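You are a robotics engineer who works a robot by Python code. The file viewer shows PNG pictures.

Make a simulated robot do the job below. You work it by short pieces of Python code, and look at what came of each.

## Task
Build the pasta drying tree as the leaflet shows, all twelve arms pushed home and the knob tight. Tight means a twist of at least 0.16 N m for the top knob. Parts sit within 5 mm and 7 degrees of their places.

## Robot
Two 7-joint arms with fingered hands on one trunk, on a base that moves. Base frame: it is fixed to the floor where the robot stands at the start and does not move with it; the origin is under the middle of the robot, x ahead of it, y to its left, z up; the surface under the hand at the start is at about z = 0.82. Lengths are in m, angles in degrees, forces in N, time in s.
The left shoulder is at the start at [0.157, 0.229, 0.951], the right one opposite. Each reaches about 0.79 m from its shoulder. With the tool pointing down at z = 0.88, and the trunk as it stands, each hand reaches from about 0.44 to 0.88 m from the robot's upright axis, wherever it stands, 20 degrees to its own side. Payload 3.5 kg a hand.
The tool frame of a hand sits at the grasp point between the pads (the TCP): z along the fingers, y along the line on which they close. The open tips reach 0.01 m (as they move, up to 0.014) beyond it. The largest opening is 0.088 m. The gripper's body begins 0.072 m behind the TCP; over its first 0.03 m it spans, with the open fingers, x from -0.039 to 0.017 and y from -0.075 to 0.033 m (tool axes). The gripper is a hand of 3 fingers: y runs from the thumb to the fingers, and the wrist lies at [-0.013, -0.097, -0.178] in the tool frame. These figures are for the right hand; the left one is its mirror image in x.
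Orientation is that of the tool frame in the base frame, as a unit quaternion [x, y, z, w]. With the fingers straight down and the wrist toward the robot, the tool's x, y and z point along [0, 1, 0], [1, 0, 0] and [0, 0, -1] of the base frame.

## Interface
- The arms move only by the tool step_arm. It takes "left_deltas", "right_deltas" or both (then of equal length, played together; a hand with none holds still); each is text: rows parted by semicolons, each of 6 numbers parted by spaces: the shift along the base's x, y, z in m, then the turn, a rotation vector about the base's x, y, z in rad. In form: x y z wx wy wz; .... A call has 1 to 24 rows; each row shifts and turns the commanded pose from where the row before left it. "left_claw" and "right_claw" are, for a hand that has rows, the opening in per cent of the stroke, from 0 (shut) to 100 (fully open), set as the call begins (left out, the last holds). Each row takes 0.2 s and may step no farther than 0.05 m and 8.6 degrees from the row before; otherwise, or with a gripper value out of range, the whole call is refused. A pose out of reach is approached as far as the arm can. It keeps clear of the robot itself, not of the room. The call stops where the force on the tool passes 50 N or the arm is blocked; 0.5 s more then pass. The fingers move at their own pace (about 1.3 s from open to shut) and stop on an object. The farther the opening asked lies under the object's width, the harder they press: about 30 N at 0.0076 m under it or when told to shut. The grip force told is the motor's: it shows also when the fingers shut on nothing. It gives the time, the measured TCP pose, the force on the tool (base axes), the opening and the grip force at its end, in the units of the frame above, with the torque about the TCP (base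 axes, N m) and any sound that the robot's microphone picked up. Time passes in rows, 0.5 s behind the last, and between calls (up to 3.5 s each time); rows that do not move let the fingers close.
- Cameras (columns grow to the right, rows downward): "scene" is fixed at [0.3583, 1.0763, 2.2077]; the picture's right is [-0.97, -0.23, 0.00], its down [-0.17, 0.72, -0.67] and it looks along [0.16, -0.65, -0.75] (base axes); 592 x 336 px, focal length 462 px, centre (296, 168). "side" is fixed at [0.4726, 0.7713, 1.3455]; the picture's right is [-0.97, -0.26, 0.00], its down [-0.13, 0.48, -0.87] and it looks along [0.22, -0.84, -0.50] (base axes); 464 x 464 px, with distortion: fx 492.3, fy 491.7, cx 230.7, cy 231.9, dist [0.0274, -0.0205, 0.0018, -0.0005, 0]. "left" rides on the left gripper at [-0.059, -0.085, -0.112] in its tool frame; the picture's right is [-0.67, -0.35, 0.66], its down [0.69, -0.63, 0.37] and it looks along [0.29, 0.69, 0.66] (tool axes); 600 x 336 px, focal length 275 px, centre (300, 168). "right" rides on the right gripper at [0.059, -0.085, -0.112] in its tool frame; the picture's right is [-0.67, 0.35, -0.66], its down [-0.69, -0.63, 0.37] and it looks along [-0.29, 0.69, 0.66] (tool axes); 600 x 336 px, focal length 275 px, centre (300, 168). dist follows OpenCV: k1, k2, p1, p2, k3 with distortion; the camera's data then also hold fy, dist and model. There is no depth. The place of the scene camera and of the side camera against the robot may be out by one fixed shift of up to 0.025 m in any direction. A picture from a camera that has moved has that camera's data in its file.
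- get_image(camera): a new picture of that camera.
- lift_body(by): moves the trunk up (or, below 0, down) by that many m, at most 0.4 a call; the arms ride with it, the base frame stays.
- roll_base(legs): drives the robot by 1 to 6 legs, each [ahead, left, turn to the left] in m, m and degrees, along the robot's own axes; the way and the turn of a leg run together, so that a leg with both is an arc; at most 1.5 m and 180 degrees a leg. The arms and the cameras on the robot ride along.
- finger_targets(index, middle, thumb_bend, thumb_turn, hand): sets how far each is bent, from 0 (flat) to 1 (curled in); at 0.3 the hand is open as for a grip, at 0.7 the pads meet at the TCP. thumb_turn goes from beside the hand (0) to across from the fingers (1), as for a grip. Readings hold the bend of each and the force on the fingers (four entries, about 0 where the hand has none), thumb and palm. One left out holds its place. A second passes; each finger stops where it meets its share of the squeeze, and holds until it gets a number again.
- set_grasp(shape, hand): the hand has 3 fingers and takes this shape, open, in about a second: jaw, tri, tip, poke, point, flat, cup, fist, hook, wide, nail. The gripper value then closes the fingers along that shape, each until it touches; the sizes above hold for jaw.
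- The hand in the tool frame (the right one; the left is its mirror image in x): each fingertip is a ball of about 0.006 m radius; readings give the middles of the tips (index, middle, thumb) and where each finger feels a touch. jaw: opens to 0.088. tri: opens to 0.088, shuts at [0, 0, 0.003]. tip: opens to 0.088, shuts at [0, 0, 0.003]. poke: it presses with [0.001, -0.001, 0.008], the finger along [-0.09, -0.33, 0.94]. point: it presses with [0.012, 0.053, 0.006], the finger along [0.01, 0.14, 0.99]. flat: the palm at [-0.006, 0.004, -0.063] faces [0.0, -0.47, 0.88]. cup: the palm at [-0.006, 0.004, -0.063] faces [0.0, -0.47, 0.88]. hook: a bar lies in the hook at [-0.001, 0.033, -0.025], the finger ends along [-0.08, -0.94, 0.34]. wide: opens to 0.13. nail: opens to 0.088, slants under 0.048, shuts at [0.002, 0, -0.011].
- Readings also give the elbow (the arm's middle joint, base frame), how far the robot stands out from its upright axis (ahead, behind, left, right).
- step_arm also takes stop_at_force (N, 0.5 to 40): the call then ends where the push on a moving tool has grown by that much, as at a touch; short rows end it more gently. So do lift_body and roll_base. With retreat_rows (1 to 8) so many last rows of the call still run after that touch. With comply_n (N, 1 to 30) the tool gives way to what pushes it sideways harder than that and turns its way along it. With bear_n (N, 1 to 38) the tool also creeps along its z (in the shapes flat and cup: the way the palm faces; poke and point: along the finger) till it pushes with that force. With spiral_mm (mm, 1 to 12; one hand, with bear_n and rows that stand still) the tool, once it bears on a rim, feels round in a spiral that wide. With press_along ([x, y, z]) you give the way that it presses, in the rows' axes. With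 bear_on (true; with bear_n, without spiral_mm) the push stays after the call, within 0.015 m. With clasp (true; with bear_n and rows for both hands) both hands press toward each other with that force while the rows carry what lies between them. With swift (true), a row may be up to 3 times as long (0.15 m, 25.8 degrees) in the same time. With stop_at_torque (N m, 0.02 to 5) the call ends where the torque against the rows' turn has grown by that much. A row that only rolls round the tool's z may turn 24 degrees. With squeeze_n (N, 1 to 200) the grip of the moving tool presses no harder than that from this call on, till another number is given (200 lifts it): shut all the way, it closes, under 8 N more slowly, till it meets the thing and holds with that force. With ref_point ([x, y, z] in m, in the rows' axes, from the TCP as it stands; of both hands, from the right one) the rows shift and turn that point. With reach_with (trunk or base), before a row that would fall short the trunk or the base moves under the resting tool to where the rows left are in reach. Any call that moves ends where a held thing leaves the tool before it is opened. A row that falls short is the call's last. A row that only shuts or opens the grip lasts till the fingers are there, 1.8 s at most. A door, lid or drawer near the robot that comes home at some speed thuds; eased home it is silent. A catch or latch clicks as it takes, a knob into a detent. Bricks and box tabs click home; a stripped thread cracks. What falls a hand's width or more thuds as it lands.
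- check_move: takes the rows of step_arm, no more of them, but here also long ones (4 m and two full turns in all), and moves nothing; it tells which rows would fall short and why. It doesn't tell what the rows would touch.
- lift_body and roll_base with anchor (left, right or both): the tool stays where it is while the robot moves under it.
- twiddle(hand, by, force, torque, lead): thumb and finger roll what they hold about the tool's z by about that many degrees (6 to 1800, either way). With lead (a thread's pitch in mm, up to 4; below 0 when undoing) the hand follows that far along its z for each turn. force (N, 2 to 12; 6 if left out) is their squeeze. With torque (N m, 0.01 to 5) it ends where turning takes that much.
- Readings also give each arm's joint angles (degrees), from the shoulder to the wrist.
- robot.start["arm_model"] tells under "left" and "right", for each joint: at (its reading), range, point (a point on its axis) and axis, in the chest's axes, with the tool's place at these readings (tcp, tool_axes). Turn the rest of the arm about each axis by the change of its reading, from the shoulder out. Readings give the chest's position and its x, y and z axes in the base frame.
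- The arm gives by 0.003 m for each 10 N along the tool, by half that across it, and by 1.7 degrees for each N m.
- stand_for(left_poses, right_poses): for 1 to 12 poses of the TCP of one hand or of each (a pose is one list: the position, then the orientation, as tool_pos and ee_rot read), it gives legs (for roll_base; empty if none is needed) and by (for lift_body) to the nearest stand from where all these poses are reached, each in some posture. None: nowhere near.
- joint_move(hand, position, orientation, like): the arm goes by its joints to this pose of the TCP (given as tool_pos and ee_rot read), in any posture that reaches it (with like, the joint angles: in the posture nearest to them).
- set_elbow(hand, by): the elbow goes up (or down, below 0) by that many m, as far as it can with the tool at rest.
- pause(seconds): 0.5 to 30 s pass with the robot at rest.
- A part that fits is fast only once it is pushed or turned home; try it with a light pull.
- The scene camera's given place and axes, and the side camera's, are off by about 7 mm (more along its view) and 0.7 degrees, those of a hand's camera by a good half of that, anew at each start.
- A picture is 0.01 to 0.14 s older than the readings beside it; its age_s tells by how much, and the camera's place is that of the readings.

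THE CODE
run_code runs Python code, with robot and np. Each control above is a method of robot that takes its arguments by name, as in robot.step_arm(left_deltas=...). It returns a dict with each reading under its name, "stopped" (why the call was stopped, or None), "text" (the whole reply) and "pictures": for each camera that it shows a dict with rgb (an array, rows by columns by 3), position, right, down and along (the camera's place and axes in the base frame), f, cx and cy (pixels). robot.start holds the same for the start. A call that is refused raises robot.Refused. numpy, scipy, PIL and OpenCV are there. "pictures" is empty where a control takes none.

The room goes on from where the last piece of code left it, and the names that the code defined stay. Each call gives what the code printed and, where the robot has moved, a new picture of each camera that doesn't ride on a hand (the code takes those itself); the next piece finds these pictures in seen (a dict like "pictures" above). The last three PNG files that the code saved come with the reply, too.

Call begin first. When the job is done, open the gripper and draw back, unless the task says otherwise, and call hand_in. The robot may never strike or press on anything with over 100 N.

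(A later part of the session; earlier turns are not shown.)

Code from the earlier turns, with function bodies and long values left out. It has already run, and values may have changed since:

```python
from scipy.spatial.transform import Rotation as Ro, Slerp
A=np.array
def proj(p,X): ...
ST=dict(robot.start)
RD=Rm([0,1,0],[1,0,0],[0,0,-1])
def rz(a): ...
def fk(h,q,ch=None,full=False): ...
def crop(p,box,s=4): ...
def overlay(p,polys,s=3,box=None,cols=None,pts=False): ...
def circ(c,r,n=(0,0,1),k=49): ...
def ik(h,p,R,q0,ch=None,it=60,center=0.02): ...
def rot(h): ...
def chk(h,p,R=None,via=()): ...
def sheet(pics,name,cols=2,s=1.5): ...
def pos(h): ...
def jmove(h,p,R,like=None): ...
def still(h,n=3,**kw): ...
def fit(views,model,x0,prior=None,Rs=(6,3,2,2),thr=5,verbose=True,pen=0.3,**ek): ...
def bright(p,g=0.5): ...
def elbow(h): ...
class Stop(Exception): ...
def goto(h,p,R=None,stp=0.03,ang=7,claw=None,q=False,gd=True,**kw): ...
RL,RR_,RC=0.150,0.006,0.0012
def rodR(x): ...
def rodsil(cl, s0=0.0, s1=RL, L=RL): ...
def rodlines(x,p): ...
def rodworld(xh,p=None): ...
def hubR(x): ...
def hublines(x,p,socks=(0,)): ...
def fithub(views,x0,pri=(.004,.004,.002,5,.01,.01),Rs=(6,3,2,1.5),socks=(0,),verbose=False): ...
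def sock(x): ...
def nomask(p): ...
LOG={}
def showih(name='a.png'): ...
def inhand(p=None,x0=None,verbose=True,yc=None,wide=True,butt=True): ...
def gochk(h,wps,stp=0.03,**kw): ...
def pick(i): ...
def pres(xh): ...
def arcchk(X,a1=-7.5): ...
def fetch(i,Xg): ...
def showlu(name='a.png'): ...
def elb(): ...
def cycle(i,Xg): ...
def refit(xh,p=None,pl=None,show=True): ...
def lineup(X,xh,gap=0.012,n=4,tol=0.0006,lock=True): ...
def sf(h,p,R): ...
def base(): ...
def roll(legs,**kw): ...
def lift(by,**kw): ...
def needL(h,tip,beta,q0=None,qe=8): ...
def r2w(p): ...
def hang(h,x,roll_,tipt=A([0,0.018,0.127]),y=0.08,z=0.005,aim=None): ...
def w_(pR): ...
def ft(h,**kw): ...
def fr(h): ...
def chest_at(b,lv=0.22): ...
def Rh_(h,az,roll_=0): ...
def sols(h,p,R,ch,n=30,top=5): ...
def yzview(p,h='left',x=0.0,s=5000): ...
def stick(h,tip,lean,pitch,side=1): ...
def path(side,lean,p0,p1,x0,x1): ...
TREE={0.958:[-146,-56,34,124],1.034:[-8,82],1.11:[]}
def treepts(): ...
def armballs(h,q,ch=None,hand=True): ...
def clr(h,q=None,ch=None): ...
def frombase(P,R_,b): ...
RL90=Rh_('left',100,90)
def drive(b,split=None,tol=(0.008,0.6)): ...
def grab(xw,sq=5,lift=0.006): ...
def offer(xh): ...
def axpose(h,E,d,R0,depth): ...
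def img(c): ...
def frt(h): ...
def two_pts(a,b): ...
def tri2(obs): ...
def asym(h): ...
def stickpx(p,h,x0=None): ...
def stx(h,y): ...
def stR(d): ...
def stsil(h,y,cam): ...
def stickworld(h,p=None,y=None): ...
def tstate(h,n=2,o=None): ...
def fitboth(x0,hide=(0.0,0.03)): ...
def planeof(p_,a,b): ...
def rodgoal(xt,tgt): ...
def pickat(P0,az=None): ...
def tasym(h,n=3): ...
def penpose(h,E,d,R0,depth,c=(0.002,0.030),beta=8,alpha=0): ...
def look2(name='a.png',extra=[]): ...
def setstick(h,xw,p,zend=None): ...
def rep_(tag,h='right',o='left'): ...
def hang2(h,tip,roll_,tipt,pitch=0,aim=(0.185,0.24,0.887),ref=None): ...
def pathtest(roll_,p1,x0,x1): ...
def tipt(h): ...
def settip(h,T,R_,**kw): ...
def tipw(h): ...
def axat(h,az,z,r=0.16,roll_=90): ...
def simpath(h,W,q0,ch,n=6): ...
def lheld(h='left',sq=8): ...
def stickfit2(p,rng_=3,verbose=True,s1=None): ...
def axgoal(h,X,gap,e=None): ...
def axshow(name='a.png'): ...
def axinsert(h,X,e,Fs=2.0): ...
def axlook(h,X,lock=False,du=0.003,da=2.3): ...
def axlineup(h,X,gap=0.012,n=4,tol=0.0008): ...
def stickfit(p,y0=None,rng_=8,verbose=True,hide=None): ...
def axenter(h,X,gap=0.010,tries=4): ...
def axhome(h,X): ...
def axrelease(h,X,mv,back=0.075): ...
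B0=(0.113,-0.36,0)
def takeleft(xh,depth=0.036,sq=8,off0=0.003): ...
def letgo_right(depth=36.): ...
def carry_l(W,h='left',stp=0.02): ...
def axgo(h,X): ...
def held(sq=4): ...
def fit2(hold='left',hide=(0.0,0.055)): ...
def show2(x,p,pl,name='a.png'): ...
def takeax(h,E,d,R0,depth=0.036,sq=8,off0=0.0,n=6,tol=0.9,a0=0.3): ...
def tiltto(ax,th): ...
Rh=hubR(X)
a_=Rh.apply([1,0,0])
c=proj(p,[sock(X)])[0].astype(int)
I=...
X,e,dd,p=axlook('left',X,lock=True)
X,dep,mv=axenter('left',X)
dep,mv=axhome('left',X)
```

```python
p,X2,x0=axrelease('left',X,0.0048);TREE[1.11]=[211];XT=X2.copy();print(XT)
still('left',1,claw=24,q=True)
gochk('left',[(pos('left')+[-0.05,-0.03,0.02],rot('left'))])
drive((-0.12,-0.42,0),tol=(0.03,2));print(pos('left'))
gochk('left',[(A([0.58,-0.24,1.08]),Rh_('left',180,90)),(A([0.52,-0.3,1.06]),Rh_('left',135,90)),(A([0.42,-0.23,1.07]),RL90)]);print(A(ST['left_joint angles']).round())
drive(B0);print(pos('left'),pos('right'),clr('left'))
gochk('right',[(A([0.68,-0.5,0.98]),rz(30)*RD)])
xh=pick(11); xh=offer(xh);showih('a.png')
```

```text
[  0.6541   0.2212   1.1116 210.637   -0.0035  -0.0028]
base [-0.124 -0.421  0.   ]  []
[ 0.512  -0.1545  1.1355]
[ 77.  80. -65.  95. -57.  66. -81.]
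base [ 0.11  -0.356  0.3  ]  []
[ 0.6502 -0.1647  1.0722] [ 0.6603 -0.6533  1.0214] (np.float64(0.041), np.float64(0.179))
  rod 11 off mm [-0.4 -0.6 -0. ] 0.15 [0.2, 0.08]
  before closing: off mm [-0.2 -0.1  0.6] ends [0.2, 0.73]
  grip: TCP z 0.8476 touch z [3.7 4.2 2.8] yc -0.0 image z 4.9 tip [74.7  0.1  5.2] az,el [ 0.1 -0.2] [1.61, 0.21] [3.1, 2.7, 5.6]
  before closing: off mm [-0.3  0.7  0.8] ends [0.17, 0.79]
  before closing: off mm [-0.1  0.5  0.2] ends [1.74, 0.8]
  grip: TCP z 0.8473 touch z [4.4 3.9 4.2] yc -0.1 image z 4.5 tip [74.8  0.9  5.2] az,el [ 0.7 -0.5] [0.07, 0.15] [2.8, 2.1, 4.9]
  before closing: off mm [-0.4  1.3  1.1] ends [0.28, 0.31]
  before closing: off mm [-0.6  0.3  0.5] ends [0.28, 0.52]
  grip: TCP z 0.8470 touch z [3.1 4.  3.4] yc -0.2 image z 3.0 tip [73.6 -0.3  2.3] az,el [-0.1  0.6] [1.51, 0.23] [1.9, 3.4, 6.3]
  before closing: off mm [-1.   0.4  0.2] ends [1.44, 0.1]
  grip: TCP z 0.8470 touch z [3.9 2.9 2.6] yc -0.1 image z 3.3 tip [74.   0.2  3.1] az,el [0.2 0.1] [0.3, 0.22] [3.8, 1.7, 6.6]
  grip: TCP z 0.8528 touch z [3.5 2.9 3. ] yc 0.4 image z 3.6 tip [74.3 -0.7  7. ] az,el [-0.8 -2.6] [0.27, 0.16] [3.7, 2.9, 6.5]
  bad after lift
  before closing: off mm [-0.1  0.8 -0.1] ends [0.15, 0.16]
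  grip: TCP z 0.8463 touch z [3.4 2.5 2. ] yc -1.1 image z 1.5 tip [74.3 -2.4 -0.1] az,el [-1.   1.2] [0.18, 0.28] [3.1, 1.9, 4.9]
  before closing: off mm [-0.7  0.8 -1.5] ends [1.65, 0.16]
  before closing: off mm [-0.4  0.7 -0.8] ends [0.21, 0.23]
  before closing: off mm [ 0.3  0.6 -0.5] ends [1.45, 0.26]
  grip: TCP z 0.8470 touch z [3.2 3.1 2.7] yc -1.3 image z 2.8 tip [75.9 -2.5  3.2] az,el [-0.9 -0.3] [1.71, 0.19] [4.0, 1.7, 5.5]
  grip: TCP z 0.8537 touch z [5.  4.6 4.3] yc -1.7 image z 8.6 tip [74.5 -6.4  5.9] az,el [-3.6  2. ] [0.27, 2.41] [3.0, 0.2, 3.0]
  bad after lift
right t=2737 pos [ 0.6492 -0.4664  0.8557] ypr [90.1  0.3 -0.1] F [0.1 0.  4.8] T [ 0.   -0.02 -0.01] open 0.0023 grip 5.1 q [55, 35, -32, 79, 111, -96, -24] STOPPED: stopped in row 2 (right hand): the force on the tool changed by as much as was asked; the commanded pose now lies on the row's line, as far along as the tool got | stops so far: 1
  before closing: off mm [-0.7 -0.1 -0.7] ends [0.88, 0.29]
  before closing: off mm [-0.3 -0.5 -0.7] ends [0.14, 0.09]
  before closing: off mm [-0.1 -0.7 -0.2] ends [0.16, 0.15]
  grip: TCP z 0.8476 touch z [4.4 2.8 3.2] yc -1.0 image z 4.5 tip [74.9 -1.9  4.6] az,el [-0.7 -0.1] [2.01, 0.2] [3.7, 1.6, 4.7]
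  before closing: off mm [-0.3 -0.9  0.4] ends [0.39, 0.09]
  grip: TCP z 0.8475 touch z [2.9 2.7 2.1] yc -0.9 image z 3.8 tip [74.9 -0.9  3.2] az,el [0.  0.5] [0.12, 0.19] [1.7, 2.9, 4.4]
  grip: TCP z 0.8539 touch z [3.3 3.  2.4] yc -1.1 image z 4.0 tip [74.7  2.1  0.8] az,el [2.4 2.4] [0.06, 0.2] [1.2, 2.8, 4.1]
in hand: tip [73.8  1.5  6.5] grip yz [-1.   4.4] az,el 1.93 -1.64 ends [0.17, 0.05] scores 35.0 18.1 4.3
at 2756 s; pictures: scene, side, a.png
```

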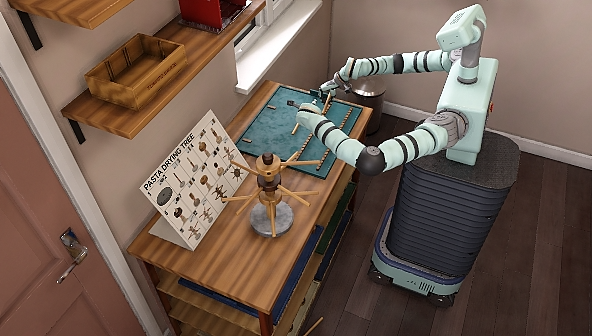

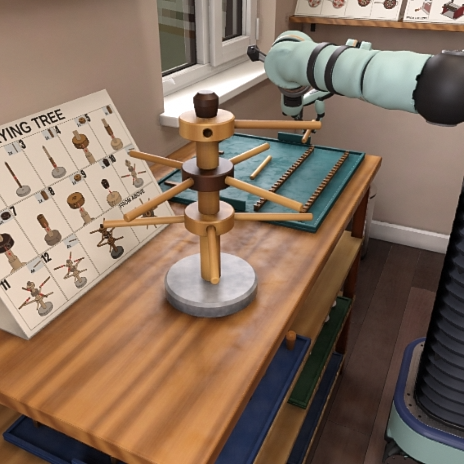

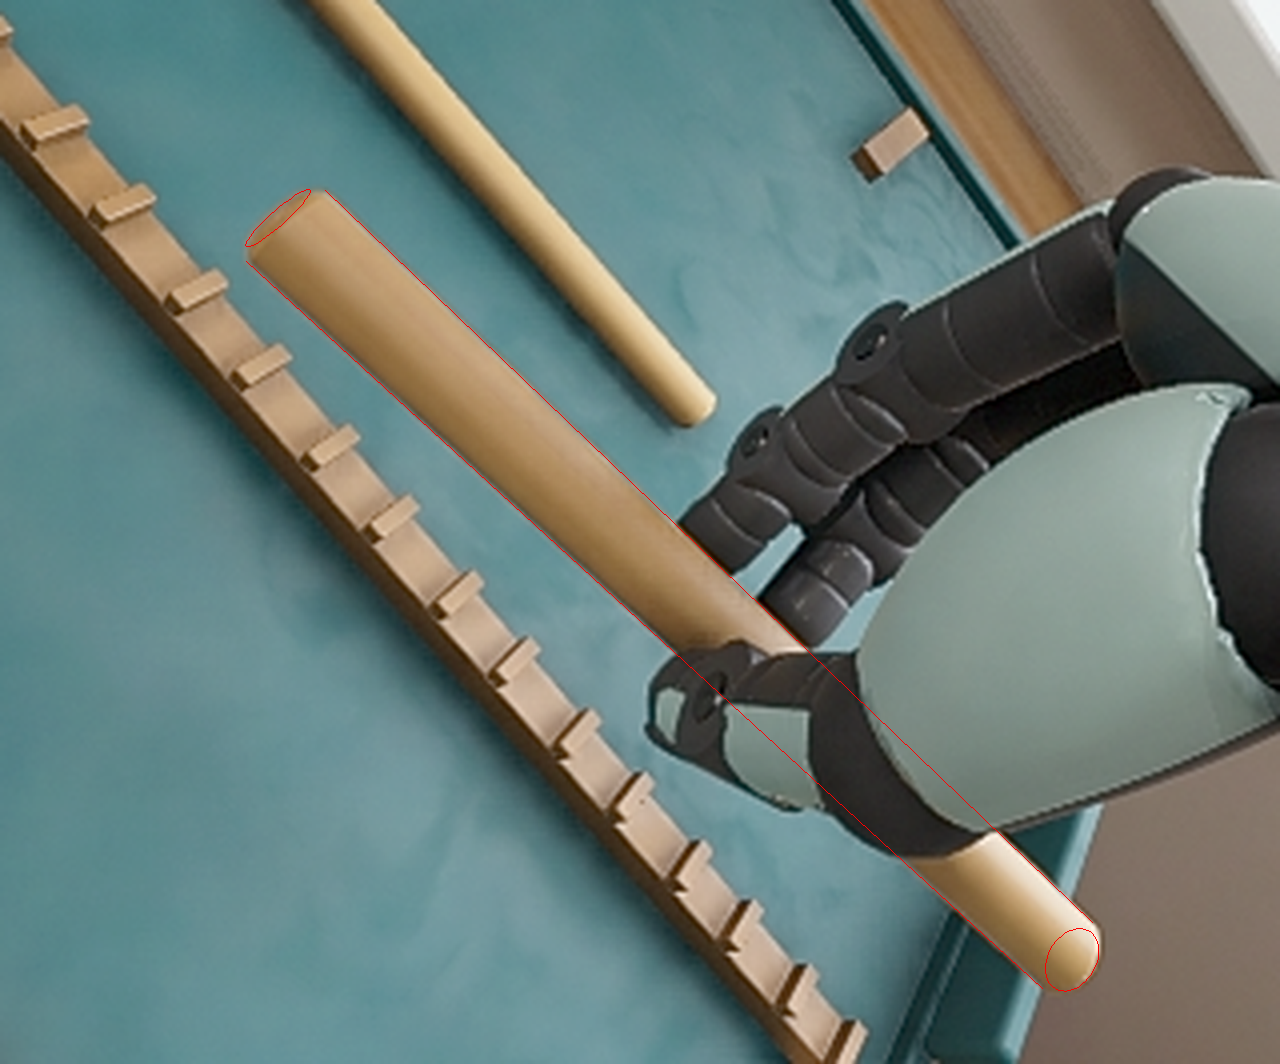

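```python
xw=rodworld(xh,LOG['ih']);d=rodR(xw).apply([1,0,0])
gochk('left',[(pos('left')+[0.01,-0.07,-0.02],RL90),axpose('left',xw[:3],d,RL90,-0.025)],stp=0.025);print(clr('left'))
p=img('right');xh,q=inhand(p,xh,yc=LOG['yc'],wide=False);xw=rodworld(xh,p);d=rodR(xw).apply([1,0,0])
offL=takeax('left',xw[:3],d,RL90,0.036,off0=0.002,n=4);frt('right')
letgo_right()
```

```text
(np.float64(0.054), np.float64(0.025))
in hand: tip [73.8  4.1  5.5] grip yz [-1.   4.1] az,el 3.96 -1.09 ends [0.22, 0.09] scores 35.0 18.1 5.1
  left asym -1.8 [[-3.0, 3.1, 3.0], [5.3, 4.9, 2.8], [1.0, -6.1, 1.9]] F [0.7 2.4 2.9] off 2.0
  left asym -0.7 [[-4.1, 3.9, 4.1], [5.1, 4.7, 3.9], [-0.1, -5.2, 3.0]] F [2.1 3.2 3.8] off 2.9
  left asym 0.1 [[-3.7, 5.0, 2.9], [4.0, 4.9, 2.8], [-1.4, -5.1, 3.2]] F [1.4 2.5 3.7] off 3.3
  left tips [[-8.3, 6.7, 3.4], [8.4, 7.0, 2.9], [0.1, -9.2, 3.0]] F [2.5, 3.9, 5.8] touch [[-5.4, 4.0, 3.4], [4.5, 4.5, 3.5], [0.3, -4.3, 2.7]] open 0.0028 grip 5.8 Fw [0.5 1.2 0.2]
  right tips [[7.1, 8.3, 3.3], [-7.9, 7.7, 3.4], [-1.2, -12.1, 2.0]] F [1.7, 2.3, 4.0] touch [[7.2, 4.5, 3.6], [-7.9, 3.1, 3.3], [-0.9, -7.8, 3.3]] open 0.0093 grip 5.0 Fw [ 0.3 -0.4  0.2]
  left tips [[-8.3, 6.7, 3.4], [8.4, 7.0, 2.9], [0.1, -9.2, 3.0]] F [2.5, 4.2, 5.6] touch [[-5.0, 5.0, 2.9], [4.5, 5.4, 3.6], [0.3, -5.7, 2.6]] open 0.0028 grip 4.9 Fw [-0.3  0.   0.3]
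  stick left grip [-1.4  1.2  3. ] tilt,overlap [-2.5  1.2 37.9] tip [ -6.4   3.5 114.9] wrist->tip 0.3103
at 2789 s; pictures: scene, side, a.png
```

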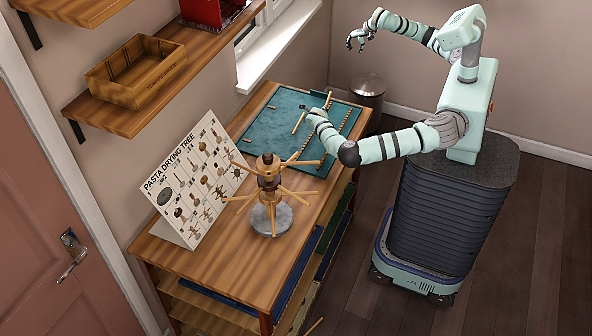

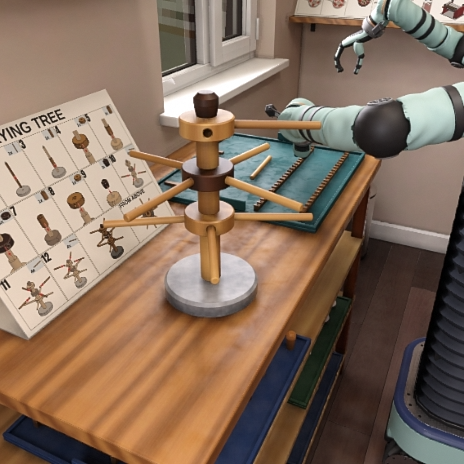

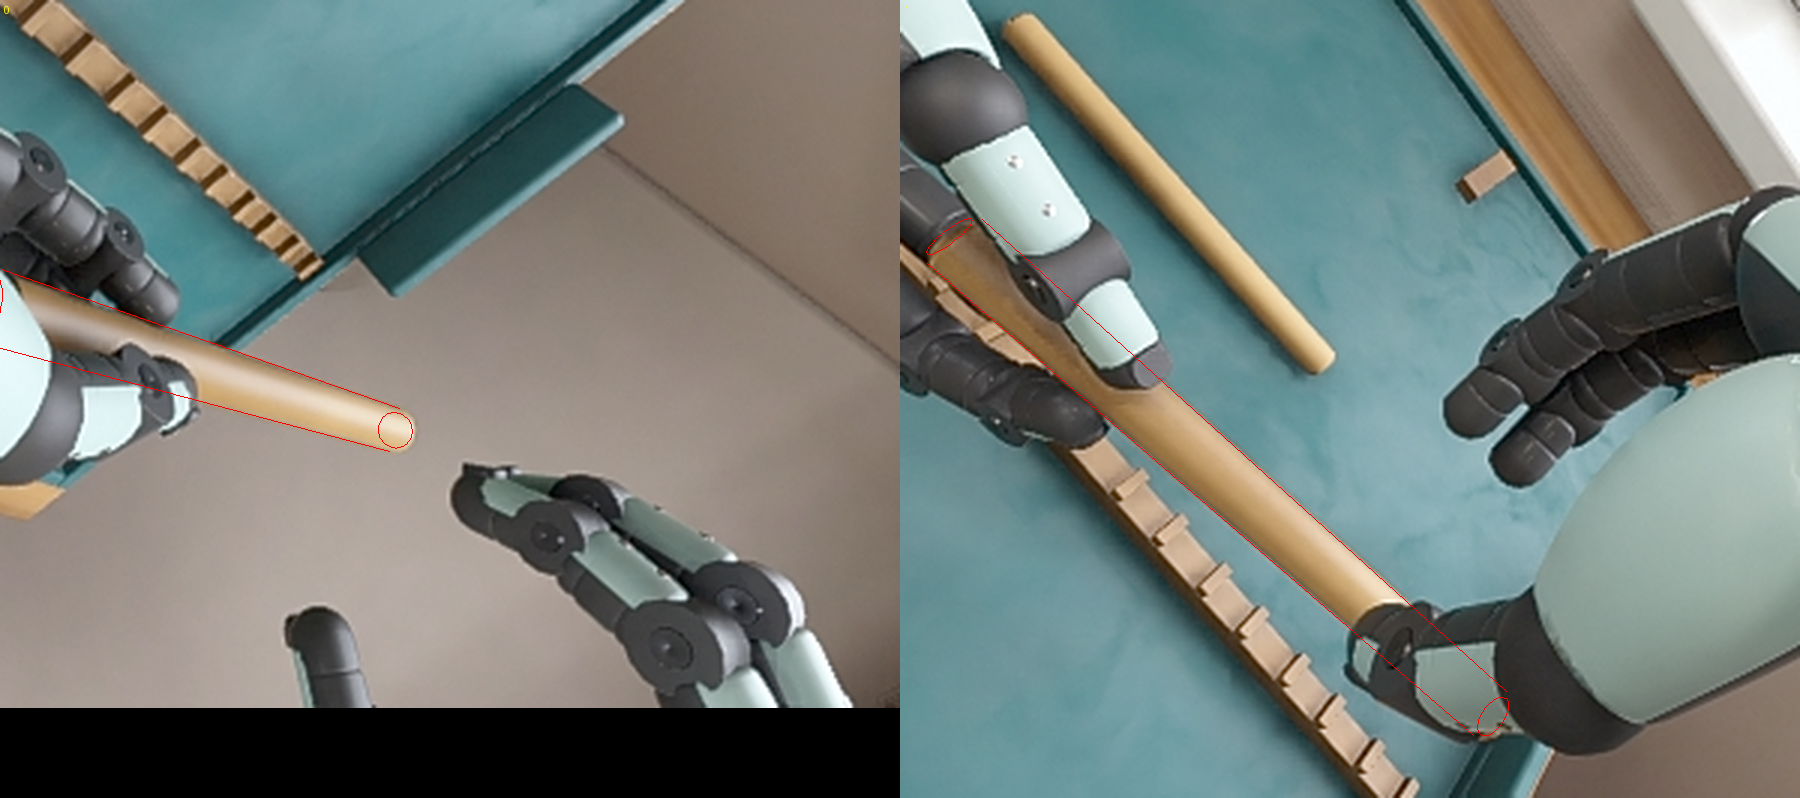

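```python
still('left',2,claw=0,squeeze_n=9,q=True);still('left',5,q=True);frt('left');stickfit2(img('left'))
TN=A([0,0.002,0.116])
def hangw(h,x,y,z,pitch=0,tt=None):
    s=1 if h=='left' else -1;return w_(hang2(h,[x,s*y,z],0,TN if tt is None else tt,pitch,ref=[0.33,s*0.081,0.004]))
print(hangw('left',0.55,0.15,0.88)[1].as_matrix().round(2))
W=[(pos('left'),rot('left')),(pos('left')+[0,0.02,0.06],rot('left')),hangw('left',0.58,0.15,0.90)]
q=simpath('left',W,ST['left_joint angles'],None,n=10);print(chk('left',*W[-1],via=W[1:-1]))
for b in[(-0.1,0.1,0),(-0.15,0.2,0),(-0.05,0.25,0)]:
    P,R_=axat('right',211,1.108,0.14);print(b);sols('right',P,R_,chest_at(b),n=16,top=3)
print(A(ST['right_joint angles']).round())
```

```text
left tips [[-7.2, 7.9, 3.3], [7.5, 7.0, 3.2], [-1.2, -9.5, 3.1]] F [4.6, 5.6, 6.8] touch [[-4.2, 4.6, 2.7], [3.5, 4.7, 4.3], [-1.4, -4.2, 2.2]] open 0.0050 grip 6.3 Fw [ 0.2  0.  -0.2]
  stick left tilt -3.7 -0.3 gy 1.9 tip [ -8.2   1.4 115.8]
[[ 0.    0.99 -0.16]
 [ 0.99 -0.02 -0.13]
 [-0.13 -0.16 -0.98]]
   [ 0.67  -0.311  0.98 ] e 0.0000 m 56 [ 76.  56. -70.  88. -66.  51. -71.] elbow [0.43 0.06 1.11] clr (np.float64(0.05), np.float64(0.084))
   [ 0.705 -0.188  1.014] e 0.0000 m 29 [ 105.   61.  -91.   89. -110.   68. -143.] elbow [0.43 0.04 1.24] clr (np.float64(0.113), np.float64(0.204))
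every row is in reach
(-0.1, 0.1, 0)
   53 [  91.   35.  -60.   91.   71.  -75. -110.] [ 0.27 -0.19  1.15]
   38 [  73.   15.  -29.   90.   61.  -98. -123.] [ 0.26 -0.13  1.04]
   21 [  99.   38.  -71.   91. -143.   66.   37.] [ 0.27 -0.2   1.19]
(-0.15, 0.2, 0)
   44 [  94.   49.  -69.   87.   80.  -56. -128.] [ 0.2  -0.16  1.18]
   40 [ 100.   51.  -80.   87. -124.   49.   28.] [ 0.2  -0.15  1.21]
   38 [ 120.   50. -109.   87. -108.   28.   43.] [ 0.18 -0.13  1.29]
(-0.05, 0.25, 0)
   29 [  55.   17.   -4.  115.   76. -124. -129.] [ 0.26 -0.03  0.96]
   28 [  71.   57.  -42.  116.   79.  -80. -117.] [ 0.26 -0.17  1.11]
   27 [ 124.   68. -111.  117. -132.   36.   61.] [ 0.23 -0.15  1.3 ]
[  53.   62.  -20.  109.   90. -116.   87.]
at 2791 s; pictures: scene, side
```

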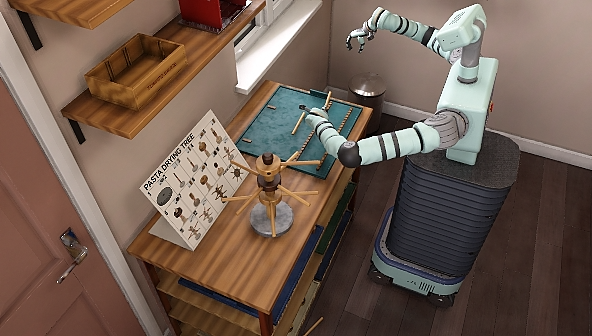

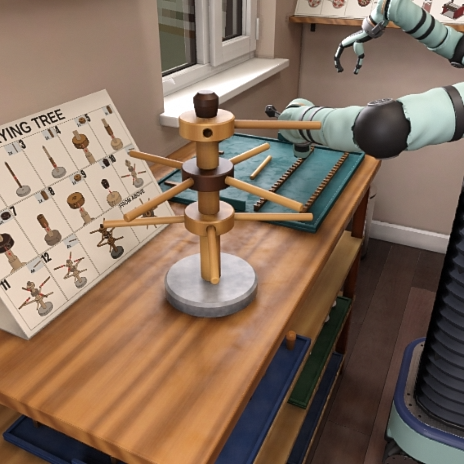

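```python
carry_l([(pos('left')+[0,0.0,0.09],rot('left'))])
drive((-0.12,-0.40,0),tol=(0.02,1))
P,R_=hangw('left',0.52,0.15,0.93);qs=sols('left',P,R_,None,n=20,top=5)
q1,e,m=ik('left',P,R_,[51,41,-73,98,36,-71,103]);print(q1.round(),e,m)
q0=A(ST['left_joint angles'])
for t in np.linspace(0,1,9):
    q=q0+(q1-q0)*t;p_,M_=fk('left',q);print(p_.round(2),(p_+M_@TN).round(2),clr('left',q))
for b in[(-0.1,0.1,0),(-0.05,0.1,0),(-0.05,0.2,0),(0.0,0.1,0)]:
    P2,R2=axat('right',211,1.108,0.14,0);print(b);sols('right',P2,R2,chest_at(b),n=16,top=3)
```

```text
at [ 0.67 -0.33  1.01] tilt [-3.7 -1.6] q [ 82.  56. -71.  91. -66.  50. -65.] clr (np.float64(0.053), np.float64(0.118))
base [-0.121 -0.403  0.7  ]  []
   40 [  69.   50.  -29.  104.  105. -124.   98.] [0.2  0.   1.09]
   39 [ 84.  64. -55. 105. 106. -98.  91.] [0.18 0.03 1.17]
   34 [ 103.   69.  -81.  106. -118.   79. -138.] [0.17 0.03 1.24]
   24 [  85.   64.  -56.  105. -133.   97. -148.] [0.18 0.03 1.17]
   8 [ 62.  32. -11. 104. 156. 156. 154.] [ 0.21 -0.06  1.02]
[ 86.  65. -57. 105. 106. -96.  91.] 7.9308315128988e-06 38.98686614807744
[ 0.44 -0.37  1.01] [ 0.45 -0.49  1.01] (np.float64(0.25), np.float64(0.13))
[ 0.47 -0.38  1.08] [ 0.52 -0.48  1.11] (np.float64(0.252), np.float64(0.178))
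[ 0.51 -0.36  1.13] [ 0.6  -0.43  1.17] (np.float64(0.254), np.float64(0.216))
[ 0.54 -0.33  1.15] [ 0.65 -0.35  1.17] (np.float64(0.257), np.float64(0.208))
[ 0.56 -0.29  1.14] [ 0.67 -0.29  1.12] (np.float64(0.26), np.float64(0.217))
[ 0.55 -0.26  1.12] [ 0.64 -0.26  1.05] (np.float64(0.263), np.float64(0.245))
[ 0.52 -0.25  1.08] [ 0.58 -0.24  0.98] (np.float64(0.267), np.float64(0.255))
[ 0.47 -0.24  1.06] [ 0.49 -0.24  0.94] (np.float64(0.272), np.float64(0.249))
[ 0.41 -0.23  1.04] [ 0.4  -0.25  0.93] (np.float64(0.276), np.float64(0.238))
(-0.1, 0.1, 0)
   39 [ 74.  16. -56.  90. 125. 103. -47.] [ 0.25 -0.13  1.04]
   37 [ 117.   22. -110.   90.   54. -105. -113.] [ 0.26 -0.09  1.25]
   15 [  78.   19.  -60.   90.   14. -105. -157.] [ 0.26 -0.13  1.05]
(-0.05, 0.1, 0)
   26 [ 131.   18. -121.  101.   68. -108.  -97.] [ 0.28 -0.05  1.3 ]
   18 [ 51.  -5. -33. 100. 106.  89. -69.] [ 0.22 -0.06  0.93]
   17 [  74.   18.  -60.  101.   16. -117. -155.] [ 0.3  -0.14  1.03]
(-0.05, 0.2, 0)
   20 [ 39.  -3. -21. 114. 118.  78. -81.] [0.18 0.01 0.89]
   19 [104.  44. -98. 116. 145. 119. -16.] [ 0.31 -0.12  1.21]
   16 [ 44.   7. -27. 115. -12. -87. 156.] [ 0.21 -0.03  0.91]
(0.0, 0.1, 0)
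   28 [ 56.   5. -47. 110. 101. 112. -72.] [ 0.3  -0.1   0.94]
   27 [  78.   21.  -67.  110.   33. -137. -138.] [ 0.36 -0.14  1.06]
   23 [ 107.   26.  -94.  111.   66. -141. -101.] [ 0.37 -0.12  1.2 ]
at 2795 s; pictures: scene, side
```

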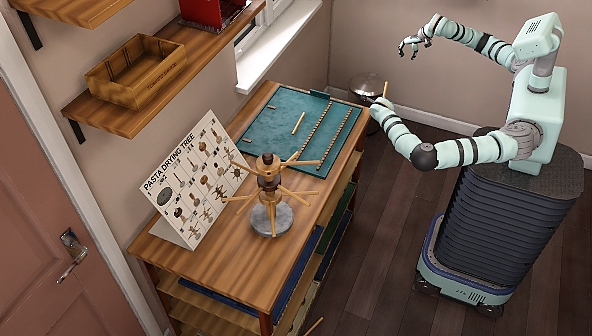

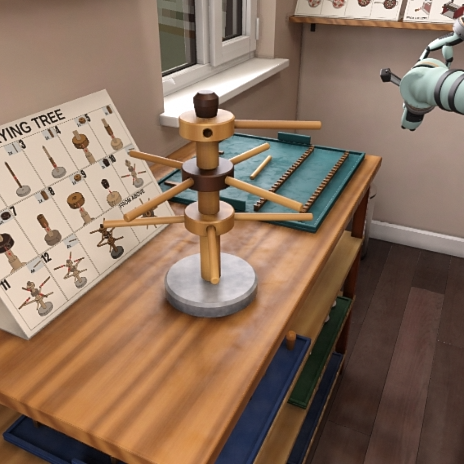

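```python
stickfit2(img('left'))
jmove('left',P,R_,like=q1);stickfit(img('left'),rng_=7);frt('left')
p=img('left');overlay(bright(p,0.7),rodlines(stickworld('left',p),p),3,cols=['red']).save('a.png')
```

```text
stick left tilt -3.7 -1.3 gy 1.4 tip [ -8.3  -1.2 115.8]
Traceback (most recent call last):
  File "code331", line 2, in <module>
    jmove('left',P,R_,like=q1);stickfit(img('left'),rng_=7);frt('left')
    ~~~~~^^^^^^^^^^^^^^^^^^^^^
  File "code25", line 30, in jmove
    r=upd(robot.joint_move(hand=h,position=list(map(float,RT.apply(p))),orientation=list(map(float,(RT*R).as_quat())),**kw),{h:A(p,float)});brief(h,r);return r
          ~~~~~~~~~~~~~~~~^^^^^^^^^^^^^^^^^^^^^^^^^^^^^^^^^^^^^^^^^^^^^^^^^^^^^^^^^^^^^^^^^^^^^^^^^^^^^^^^^^^^^^^^^^^^^^^^^
Refused: it found no way there; nothing moved
at 2795 s; pictures: scene, side
```

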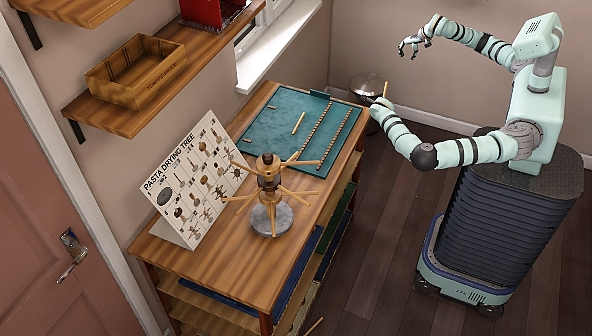

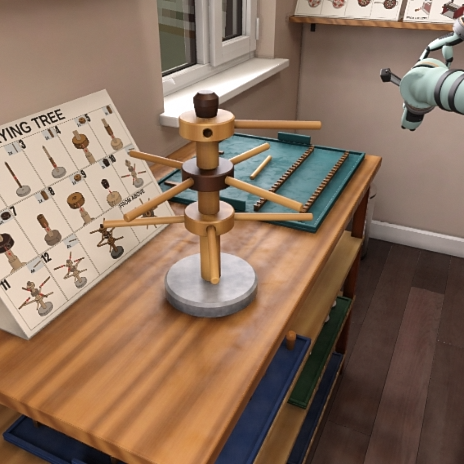

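```python
def jpath(h,q1,n=3):
    q0=A(ST[h+'_joint angles'],float);q1=A(q1,float)
    for t in np.linspace(0,1,n+1)[1:]:
        q=q0+(q1-q0)*t;p_,M_=fk(h,q);jmove(h,p_,Ro.from_matrix(M_),like=q)
        if ST['stopped']: raise Stop(ST['stopped'])
jpath('left',q1,3);stickfit(img('left'),rng_=7);frt('left')
p=img('left');overlay(bright(p,0.7),rodlines(stickworld('left',p),p),3,cols=['red']).save('a.png')
```

```text
left t=2797 pos [ 0.5326 -0.3399  1.1508] ypr [-105.5   16.6  102.9] F [ 0.1 -0.7  0.7] T [0.03 0.07 0.02] open 0.0034 grip 5.7 q [83, 60, -66, 96, -13, 0, -7] | stops so far: 1
left t=2798 pos [ 0.5444 -0.2577  1.1074] ypr [-51.4 -27.7  37.1] F [-0.1 -0.4 -0.3] T [ 0.02 -0.02 -0.01] open 0.0025 grip 8.9 q [83, 61, -59, 101, 49, -49, 38] | stops so far: 1
left t=2800 pos [ 0.4148 -0.2322  1.0423] ypr [-1.   9.2 -7.8] F [-0.6  0.5 -0.3] T [0.03 0.04 0.01] open 0.0040 grip 6.7 q [87, 65, -58, 106, 106, -94, 91] | stops so far: 1
  stick left tilt x,y -0.2 -2.6 tip [ -1.3  -3.7 115.9] score 9.1
  left tips [[-7.2, 7.4, 3.1], [8.6, 6.5, 2.6], [0.1, -9.5, 2.3]] F [6.4, 5.4, 6.8] touch [[-4.8, 5.1, 3.6], [4.9, 4.0, 3.4], [-0.4, -3.8, 1.6]] open 0.0040 grip 6.7 Fw [-0.6  0.5 -0.3]
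at 2800 s; pictures: scene, side, a.png
```

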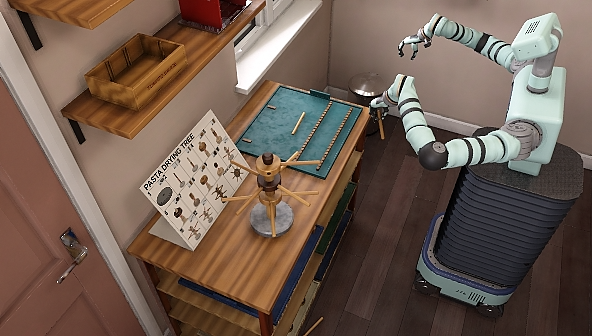

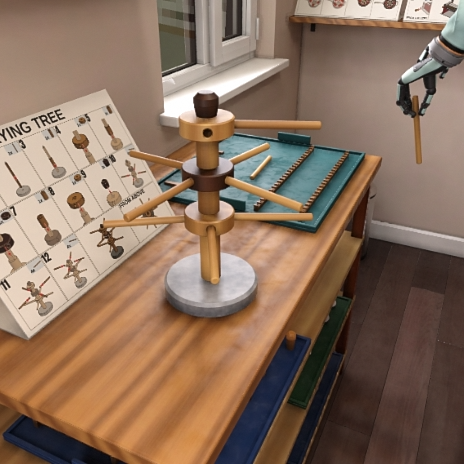

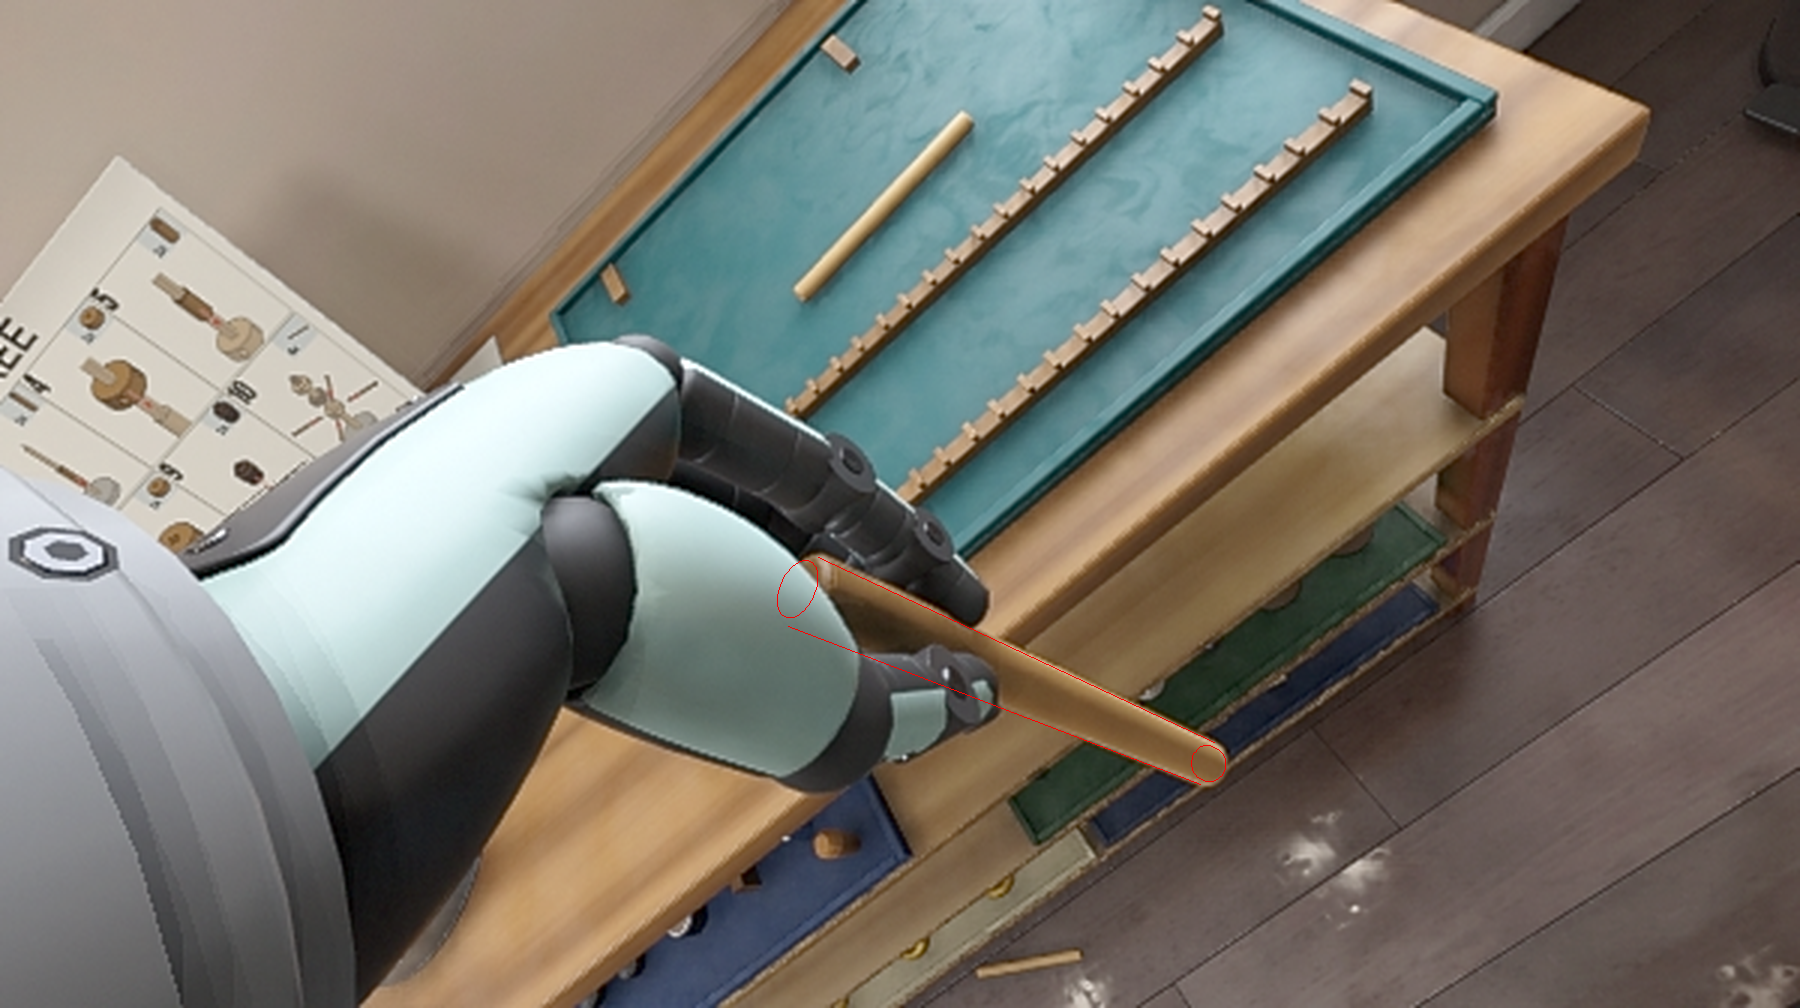

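```python
gochk('left',[hangw('left',0.46,0.36,0.93)],stp=0.025);print(A(ST['left_joint angles']).round(),elbow('left'))
BR=(-0.12,0.1,0)
P,R_=frombase(*axat('right',211,1.11,0.27),BR)
q1,e,m=ik('right',P,R_,[91,35,-60,91,71,-75,-110]);print(P,q1.round(),e,m)
q0=A(ST['right_joint angles'])
for t in np.linspace(0,1,7):
    q=q0+(q1-q0)*t;p_,M_=fk('right',q);print(p_.round(2),clr('right',q))
still('right',1,claw=30,q=True)
jpath('right',q1,4)
```

```text
[ 65. 102. -48. 109. 120. -75.  52.] [0.011  0.1237 1.2197]
[ 0.4224 -0.4123  1.11  ] [ 86.  51. -57. 120.  75. -83. -96.] 1.803787403307005e-05 23.82161562958555
[ 0.43 -0.7   1.02] (np.float64(0.702), np.float64(0.223))
[ 0.43 -0.66  1.03] (np.float64(0.689), np.float64(0.227))
[ 0.44 -0.63  1.04] (np.float64(0.637), np.float64(0.23))
[ 0.45 -0.58  1.06] (np.float64(0.599), np.float64(0.232))
[ 0.45 -0.53  1.08] (np.float64(0.574), np.float64(0.236))
[ 0.44 -0.47  1.1 ] (np.float64(0.556), np.float64(0.24))
[ 0.42 -0.41  1.11] (np.float64(0.539), np.float64(0.247))
right t=2805 pos [ 0.4356 -0.6469  1.0363] ypr [ 34.2   2.8 -27. ] F [-0.1  0.2 -0.4] T [-0.01 -0.03 -0.02] open 0.0254 grip 0.0 q [62, 61, -30, 113, 86, -107, 42] | stops so far: 1
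right t=2807 pos [ 0.4495 -0.5833  1.0577] ypr [ 71.9  22.2 -51.4] F [ 0.4 -0.2 -0.7] T [-0.01 -0.    0.  ] open 0.0254 grip 0.1 q [70, 57, -38, 115, 82, -100, -3] | stops so far: 1
right t=2808 pos [ 0.4511 -0.502   1.0881] ypr [101.4  53.3 -70.5] F [ 0.  -0.1  0.5] T [-0.01 -0.    0.  ] open 0.0254 grip 0.1 q [78, 54, -48, 118, 78, -92, -49] | stops so far: 1
right t=2809 pos [ 0.4209 -0.4109  1.111 ] ypr [-113.9   89.7   34.6] F [-1.2 -1.1  0.8] T [-0.01 -0.    0.01] open 0.0254 grip 0.0 q [88, 51, -58, 121, 75, -84, -94] | stops so far: 1
at 2809 s; pictures: scene, side
```

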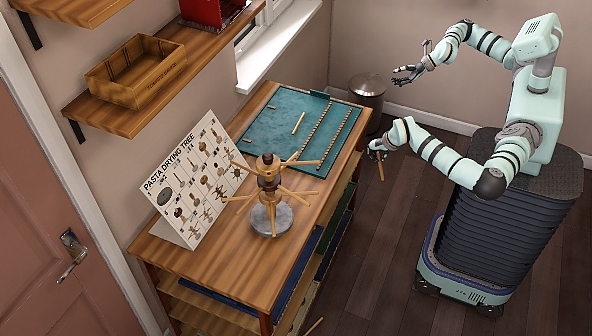

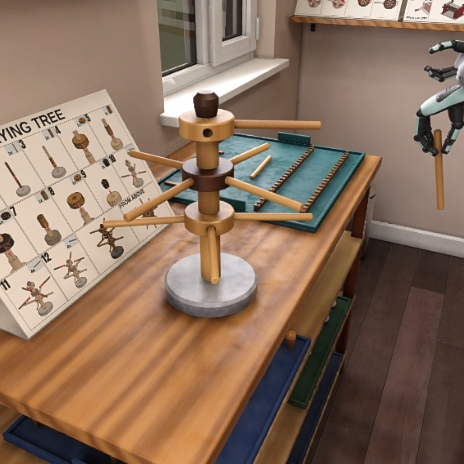

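```python
drive(BR,tol=(0.015,1));print(pos('right'),pos('left'),clr('left'),clr('right'))
goto('right',*axat('right',211,1.106,0.225),stp=0.015,q=True,stop_at_force=3)
p=img('right');ps=img('side')
XR=fithub([p],A(XT,float),pri=(.004,.004,.001,1e-3,.003,.003),Rs=(6,4,2,1.5),socks=());print(XR)
def armmodel(X,az,el,r=0.166):
    d=rz(az).apply([np.cos(np.radians(el)),0,np.sin(np.radians(el))]);M=X[:3]+rz(az).apply([0.028,0,0]);return two_pts(M+d*(r-0.028),M+d*(r-0.028-RL))
def armfit1(p,X,az,el=-2,r=0.166,Rs=(7,4,2,1.5)):
    x0=armmodel(X,az,el,r);P,T=rodsil(rodR(x0).inv().apply(p['position']-x0[:3]));k=P[:,0]<0.115;e=P[:,0]<0.002;P,T=np.r_[P[k],P[e],P[e]],np.r_[T[k],T[e],T[e]]
    def m(y,p_): x=armmodel(X,y[0],y[1],r);return x[:3]+rodR(x).apply(P),rodR(x).apply(T)
    y=fit([nomask(p)],m,[az,el],prior=[3,3],Rs=Rs,verbose=False,thr=2);return y,armmodel(X,*y,r)
y,xa=armfit1(p,XR,211);print(y,xa)
sheet([overlay(bright(p,0.7),rodlines(xa,p)+hublines(XR,p,()),4,box=(90,130,330,336),cols=['red']),overlay(ps,rodlines(xa,ps)+hublines(XR,ps,()),5,box=(170,70,360,230),cols=['red'])],'a.png',s=1)
```

```text
base [-0.116  0.1    0.1  ]  []
[0.423  0.0847 1.1102] [0.3542 0.4781 1.0451] (np.float64(0.232), np.float64(0.259)) (np.float64(0.145), np.float64(0.253))
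[  0.6551   0.2197   1.1115 210.637    0.0052  -0.0087]
[210.1699  -2.3783] [0.5117 0.1364 1.1058 0.5266 0.0415]
at 2815 s; pictures: scene, side, a.png
```

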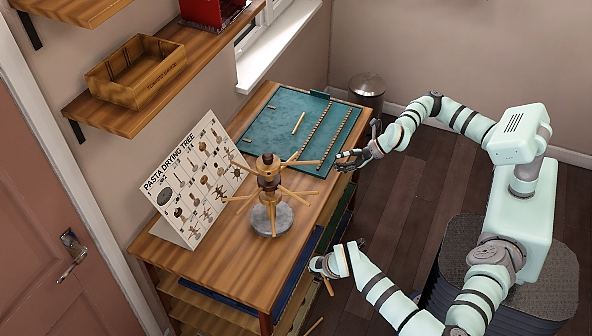

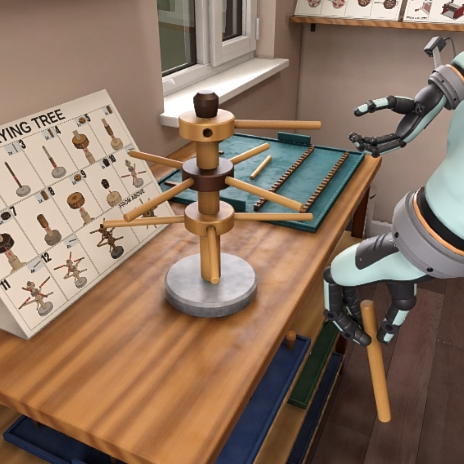

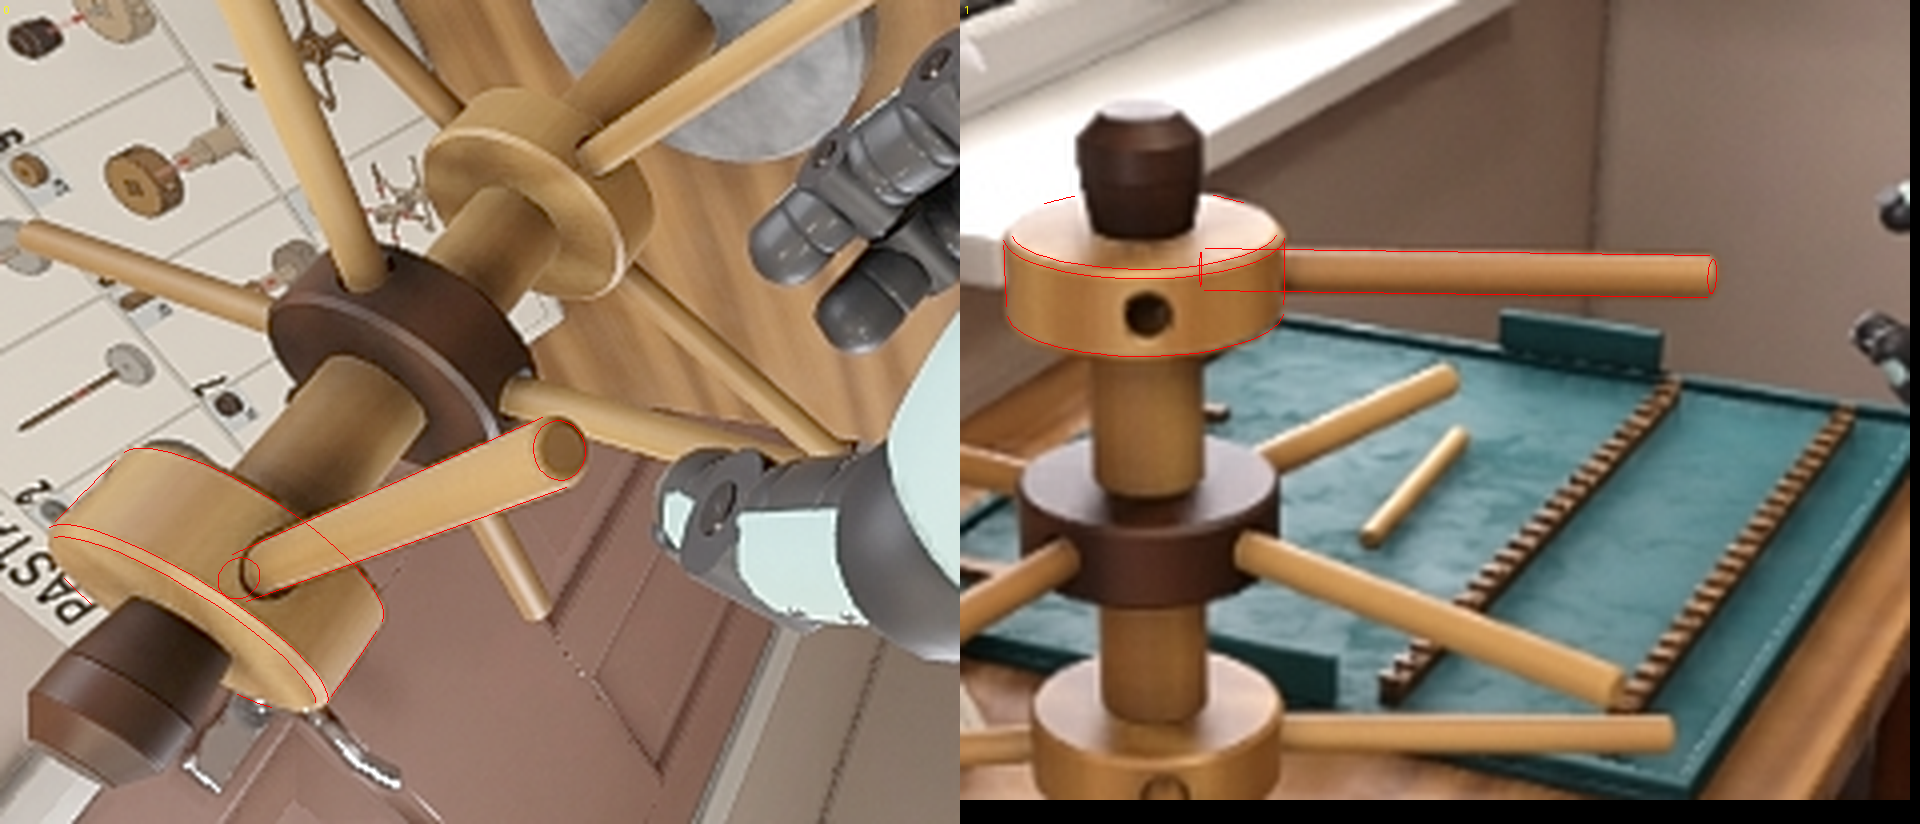

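```python
d=rodR(xa).apply([1,0,0]);RR211=Rh_('right',210.2,90)
still('right',1,claw=24,q=True)
print(chk('right',*axpose('right',xa[:3],d,RR211,0.036)))
offR=takeax('right',xa[:3],d,RR211,0.036,sq=9,off0=0.0009)
p=img('right');crop(bright(p,0.7),(90,100,380,336),4).save('a.png')
```

```text
every row is in reach
  right asym 1.7 [[4.0, 6.9, 3.7], [-4.1, 5.2, 3.0], [-0.3, -3.9, 3.1]] F [3.3 1.7 4.2] off 0.9
  right asym -3.1 [[3.1, 3.9, 4.0], [-5.0, 7.0, 3.2], [-1.1, -4.1, 3.1]] F [2.4 3.1 4.1] off 0.3
  right asym -2.0 [[4.1, 3.9, 4.0], [-5.3, 5.9, 4.1], [0.1, -4.7, 2.9]] F [1.3 3.1 3.7] off 1.7
  right asym -0.9 [[5.2, 4.9, 3.1], [-3.9, 5.8, 2.9], [0.1, -3.8, 3.3]] F [2.8 3.3 4.8] off 2.6
  right asym 0.2 [[4.0, 6.0, 3.0], [-5.5, 5.8, 2.9], [-0.2, -4.2, 2.1]] F [2.1 2.1 4. ] off 3.1
  right tips [[7.9, 8.1, 3.0], [-6.9, 9.1, 3.1], [0.4, -8.3, 2.0]] F [3.9, 4.6, 8.3] touch [[4.2, 4.7, 3.4], [-3.5, 5.2, 3.3], [0.2, -4.6, 2.0]] open 0.0041 grip 9.4 Fw [-0.8 -0.1  0.2]
at 2849 s; pictures: scene, side, a.png
```

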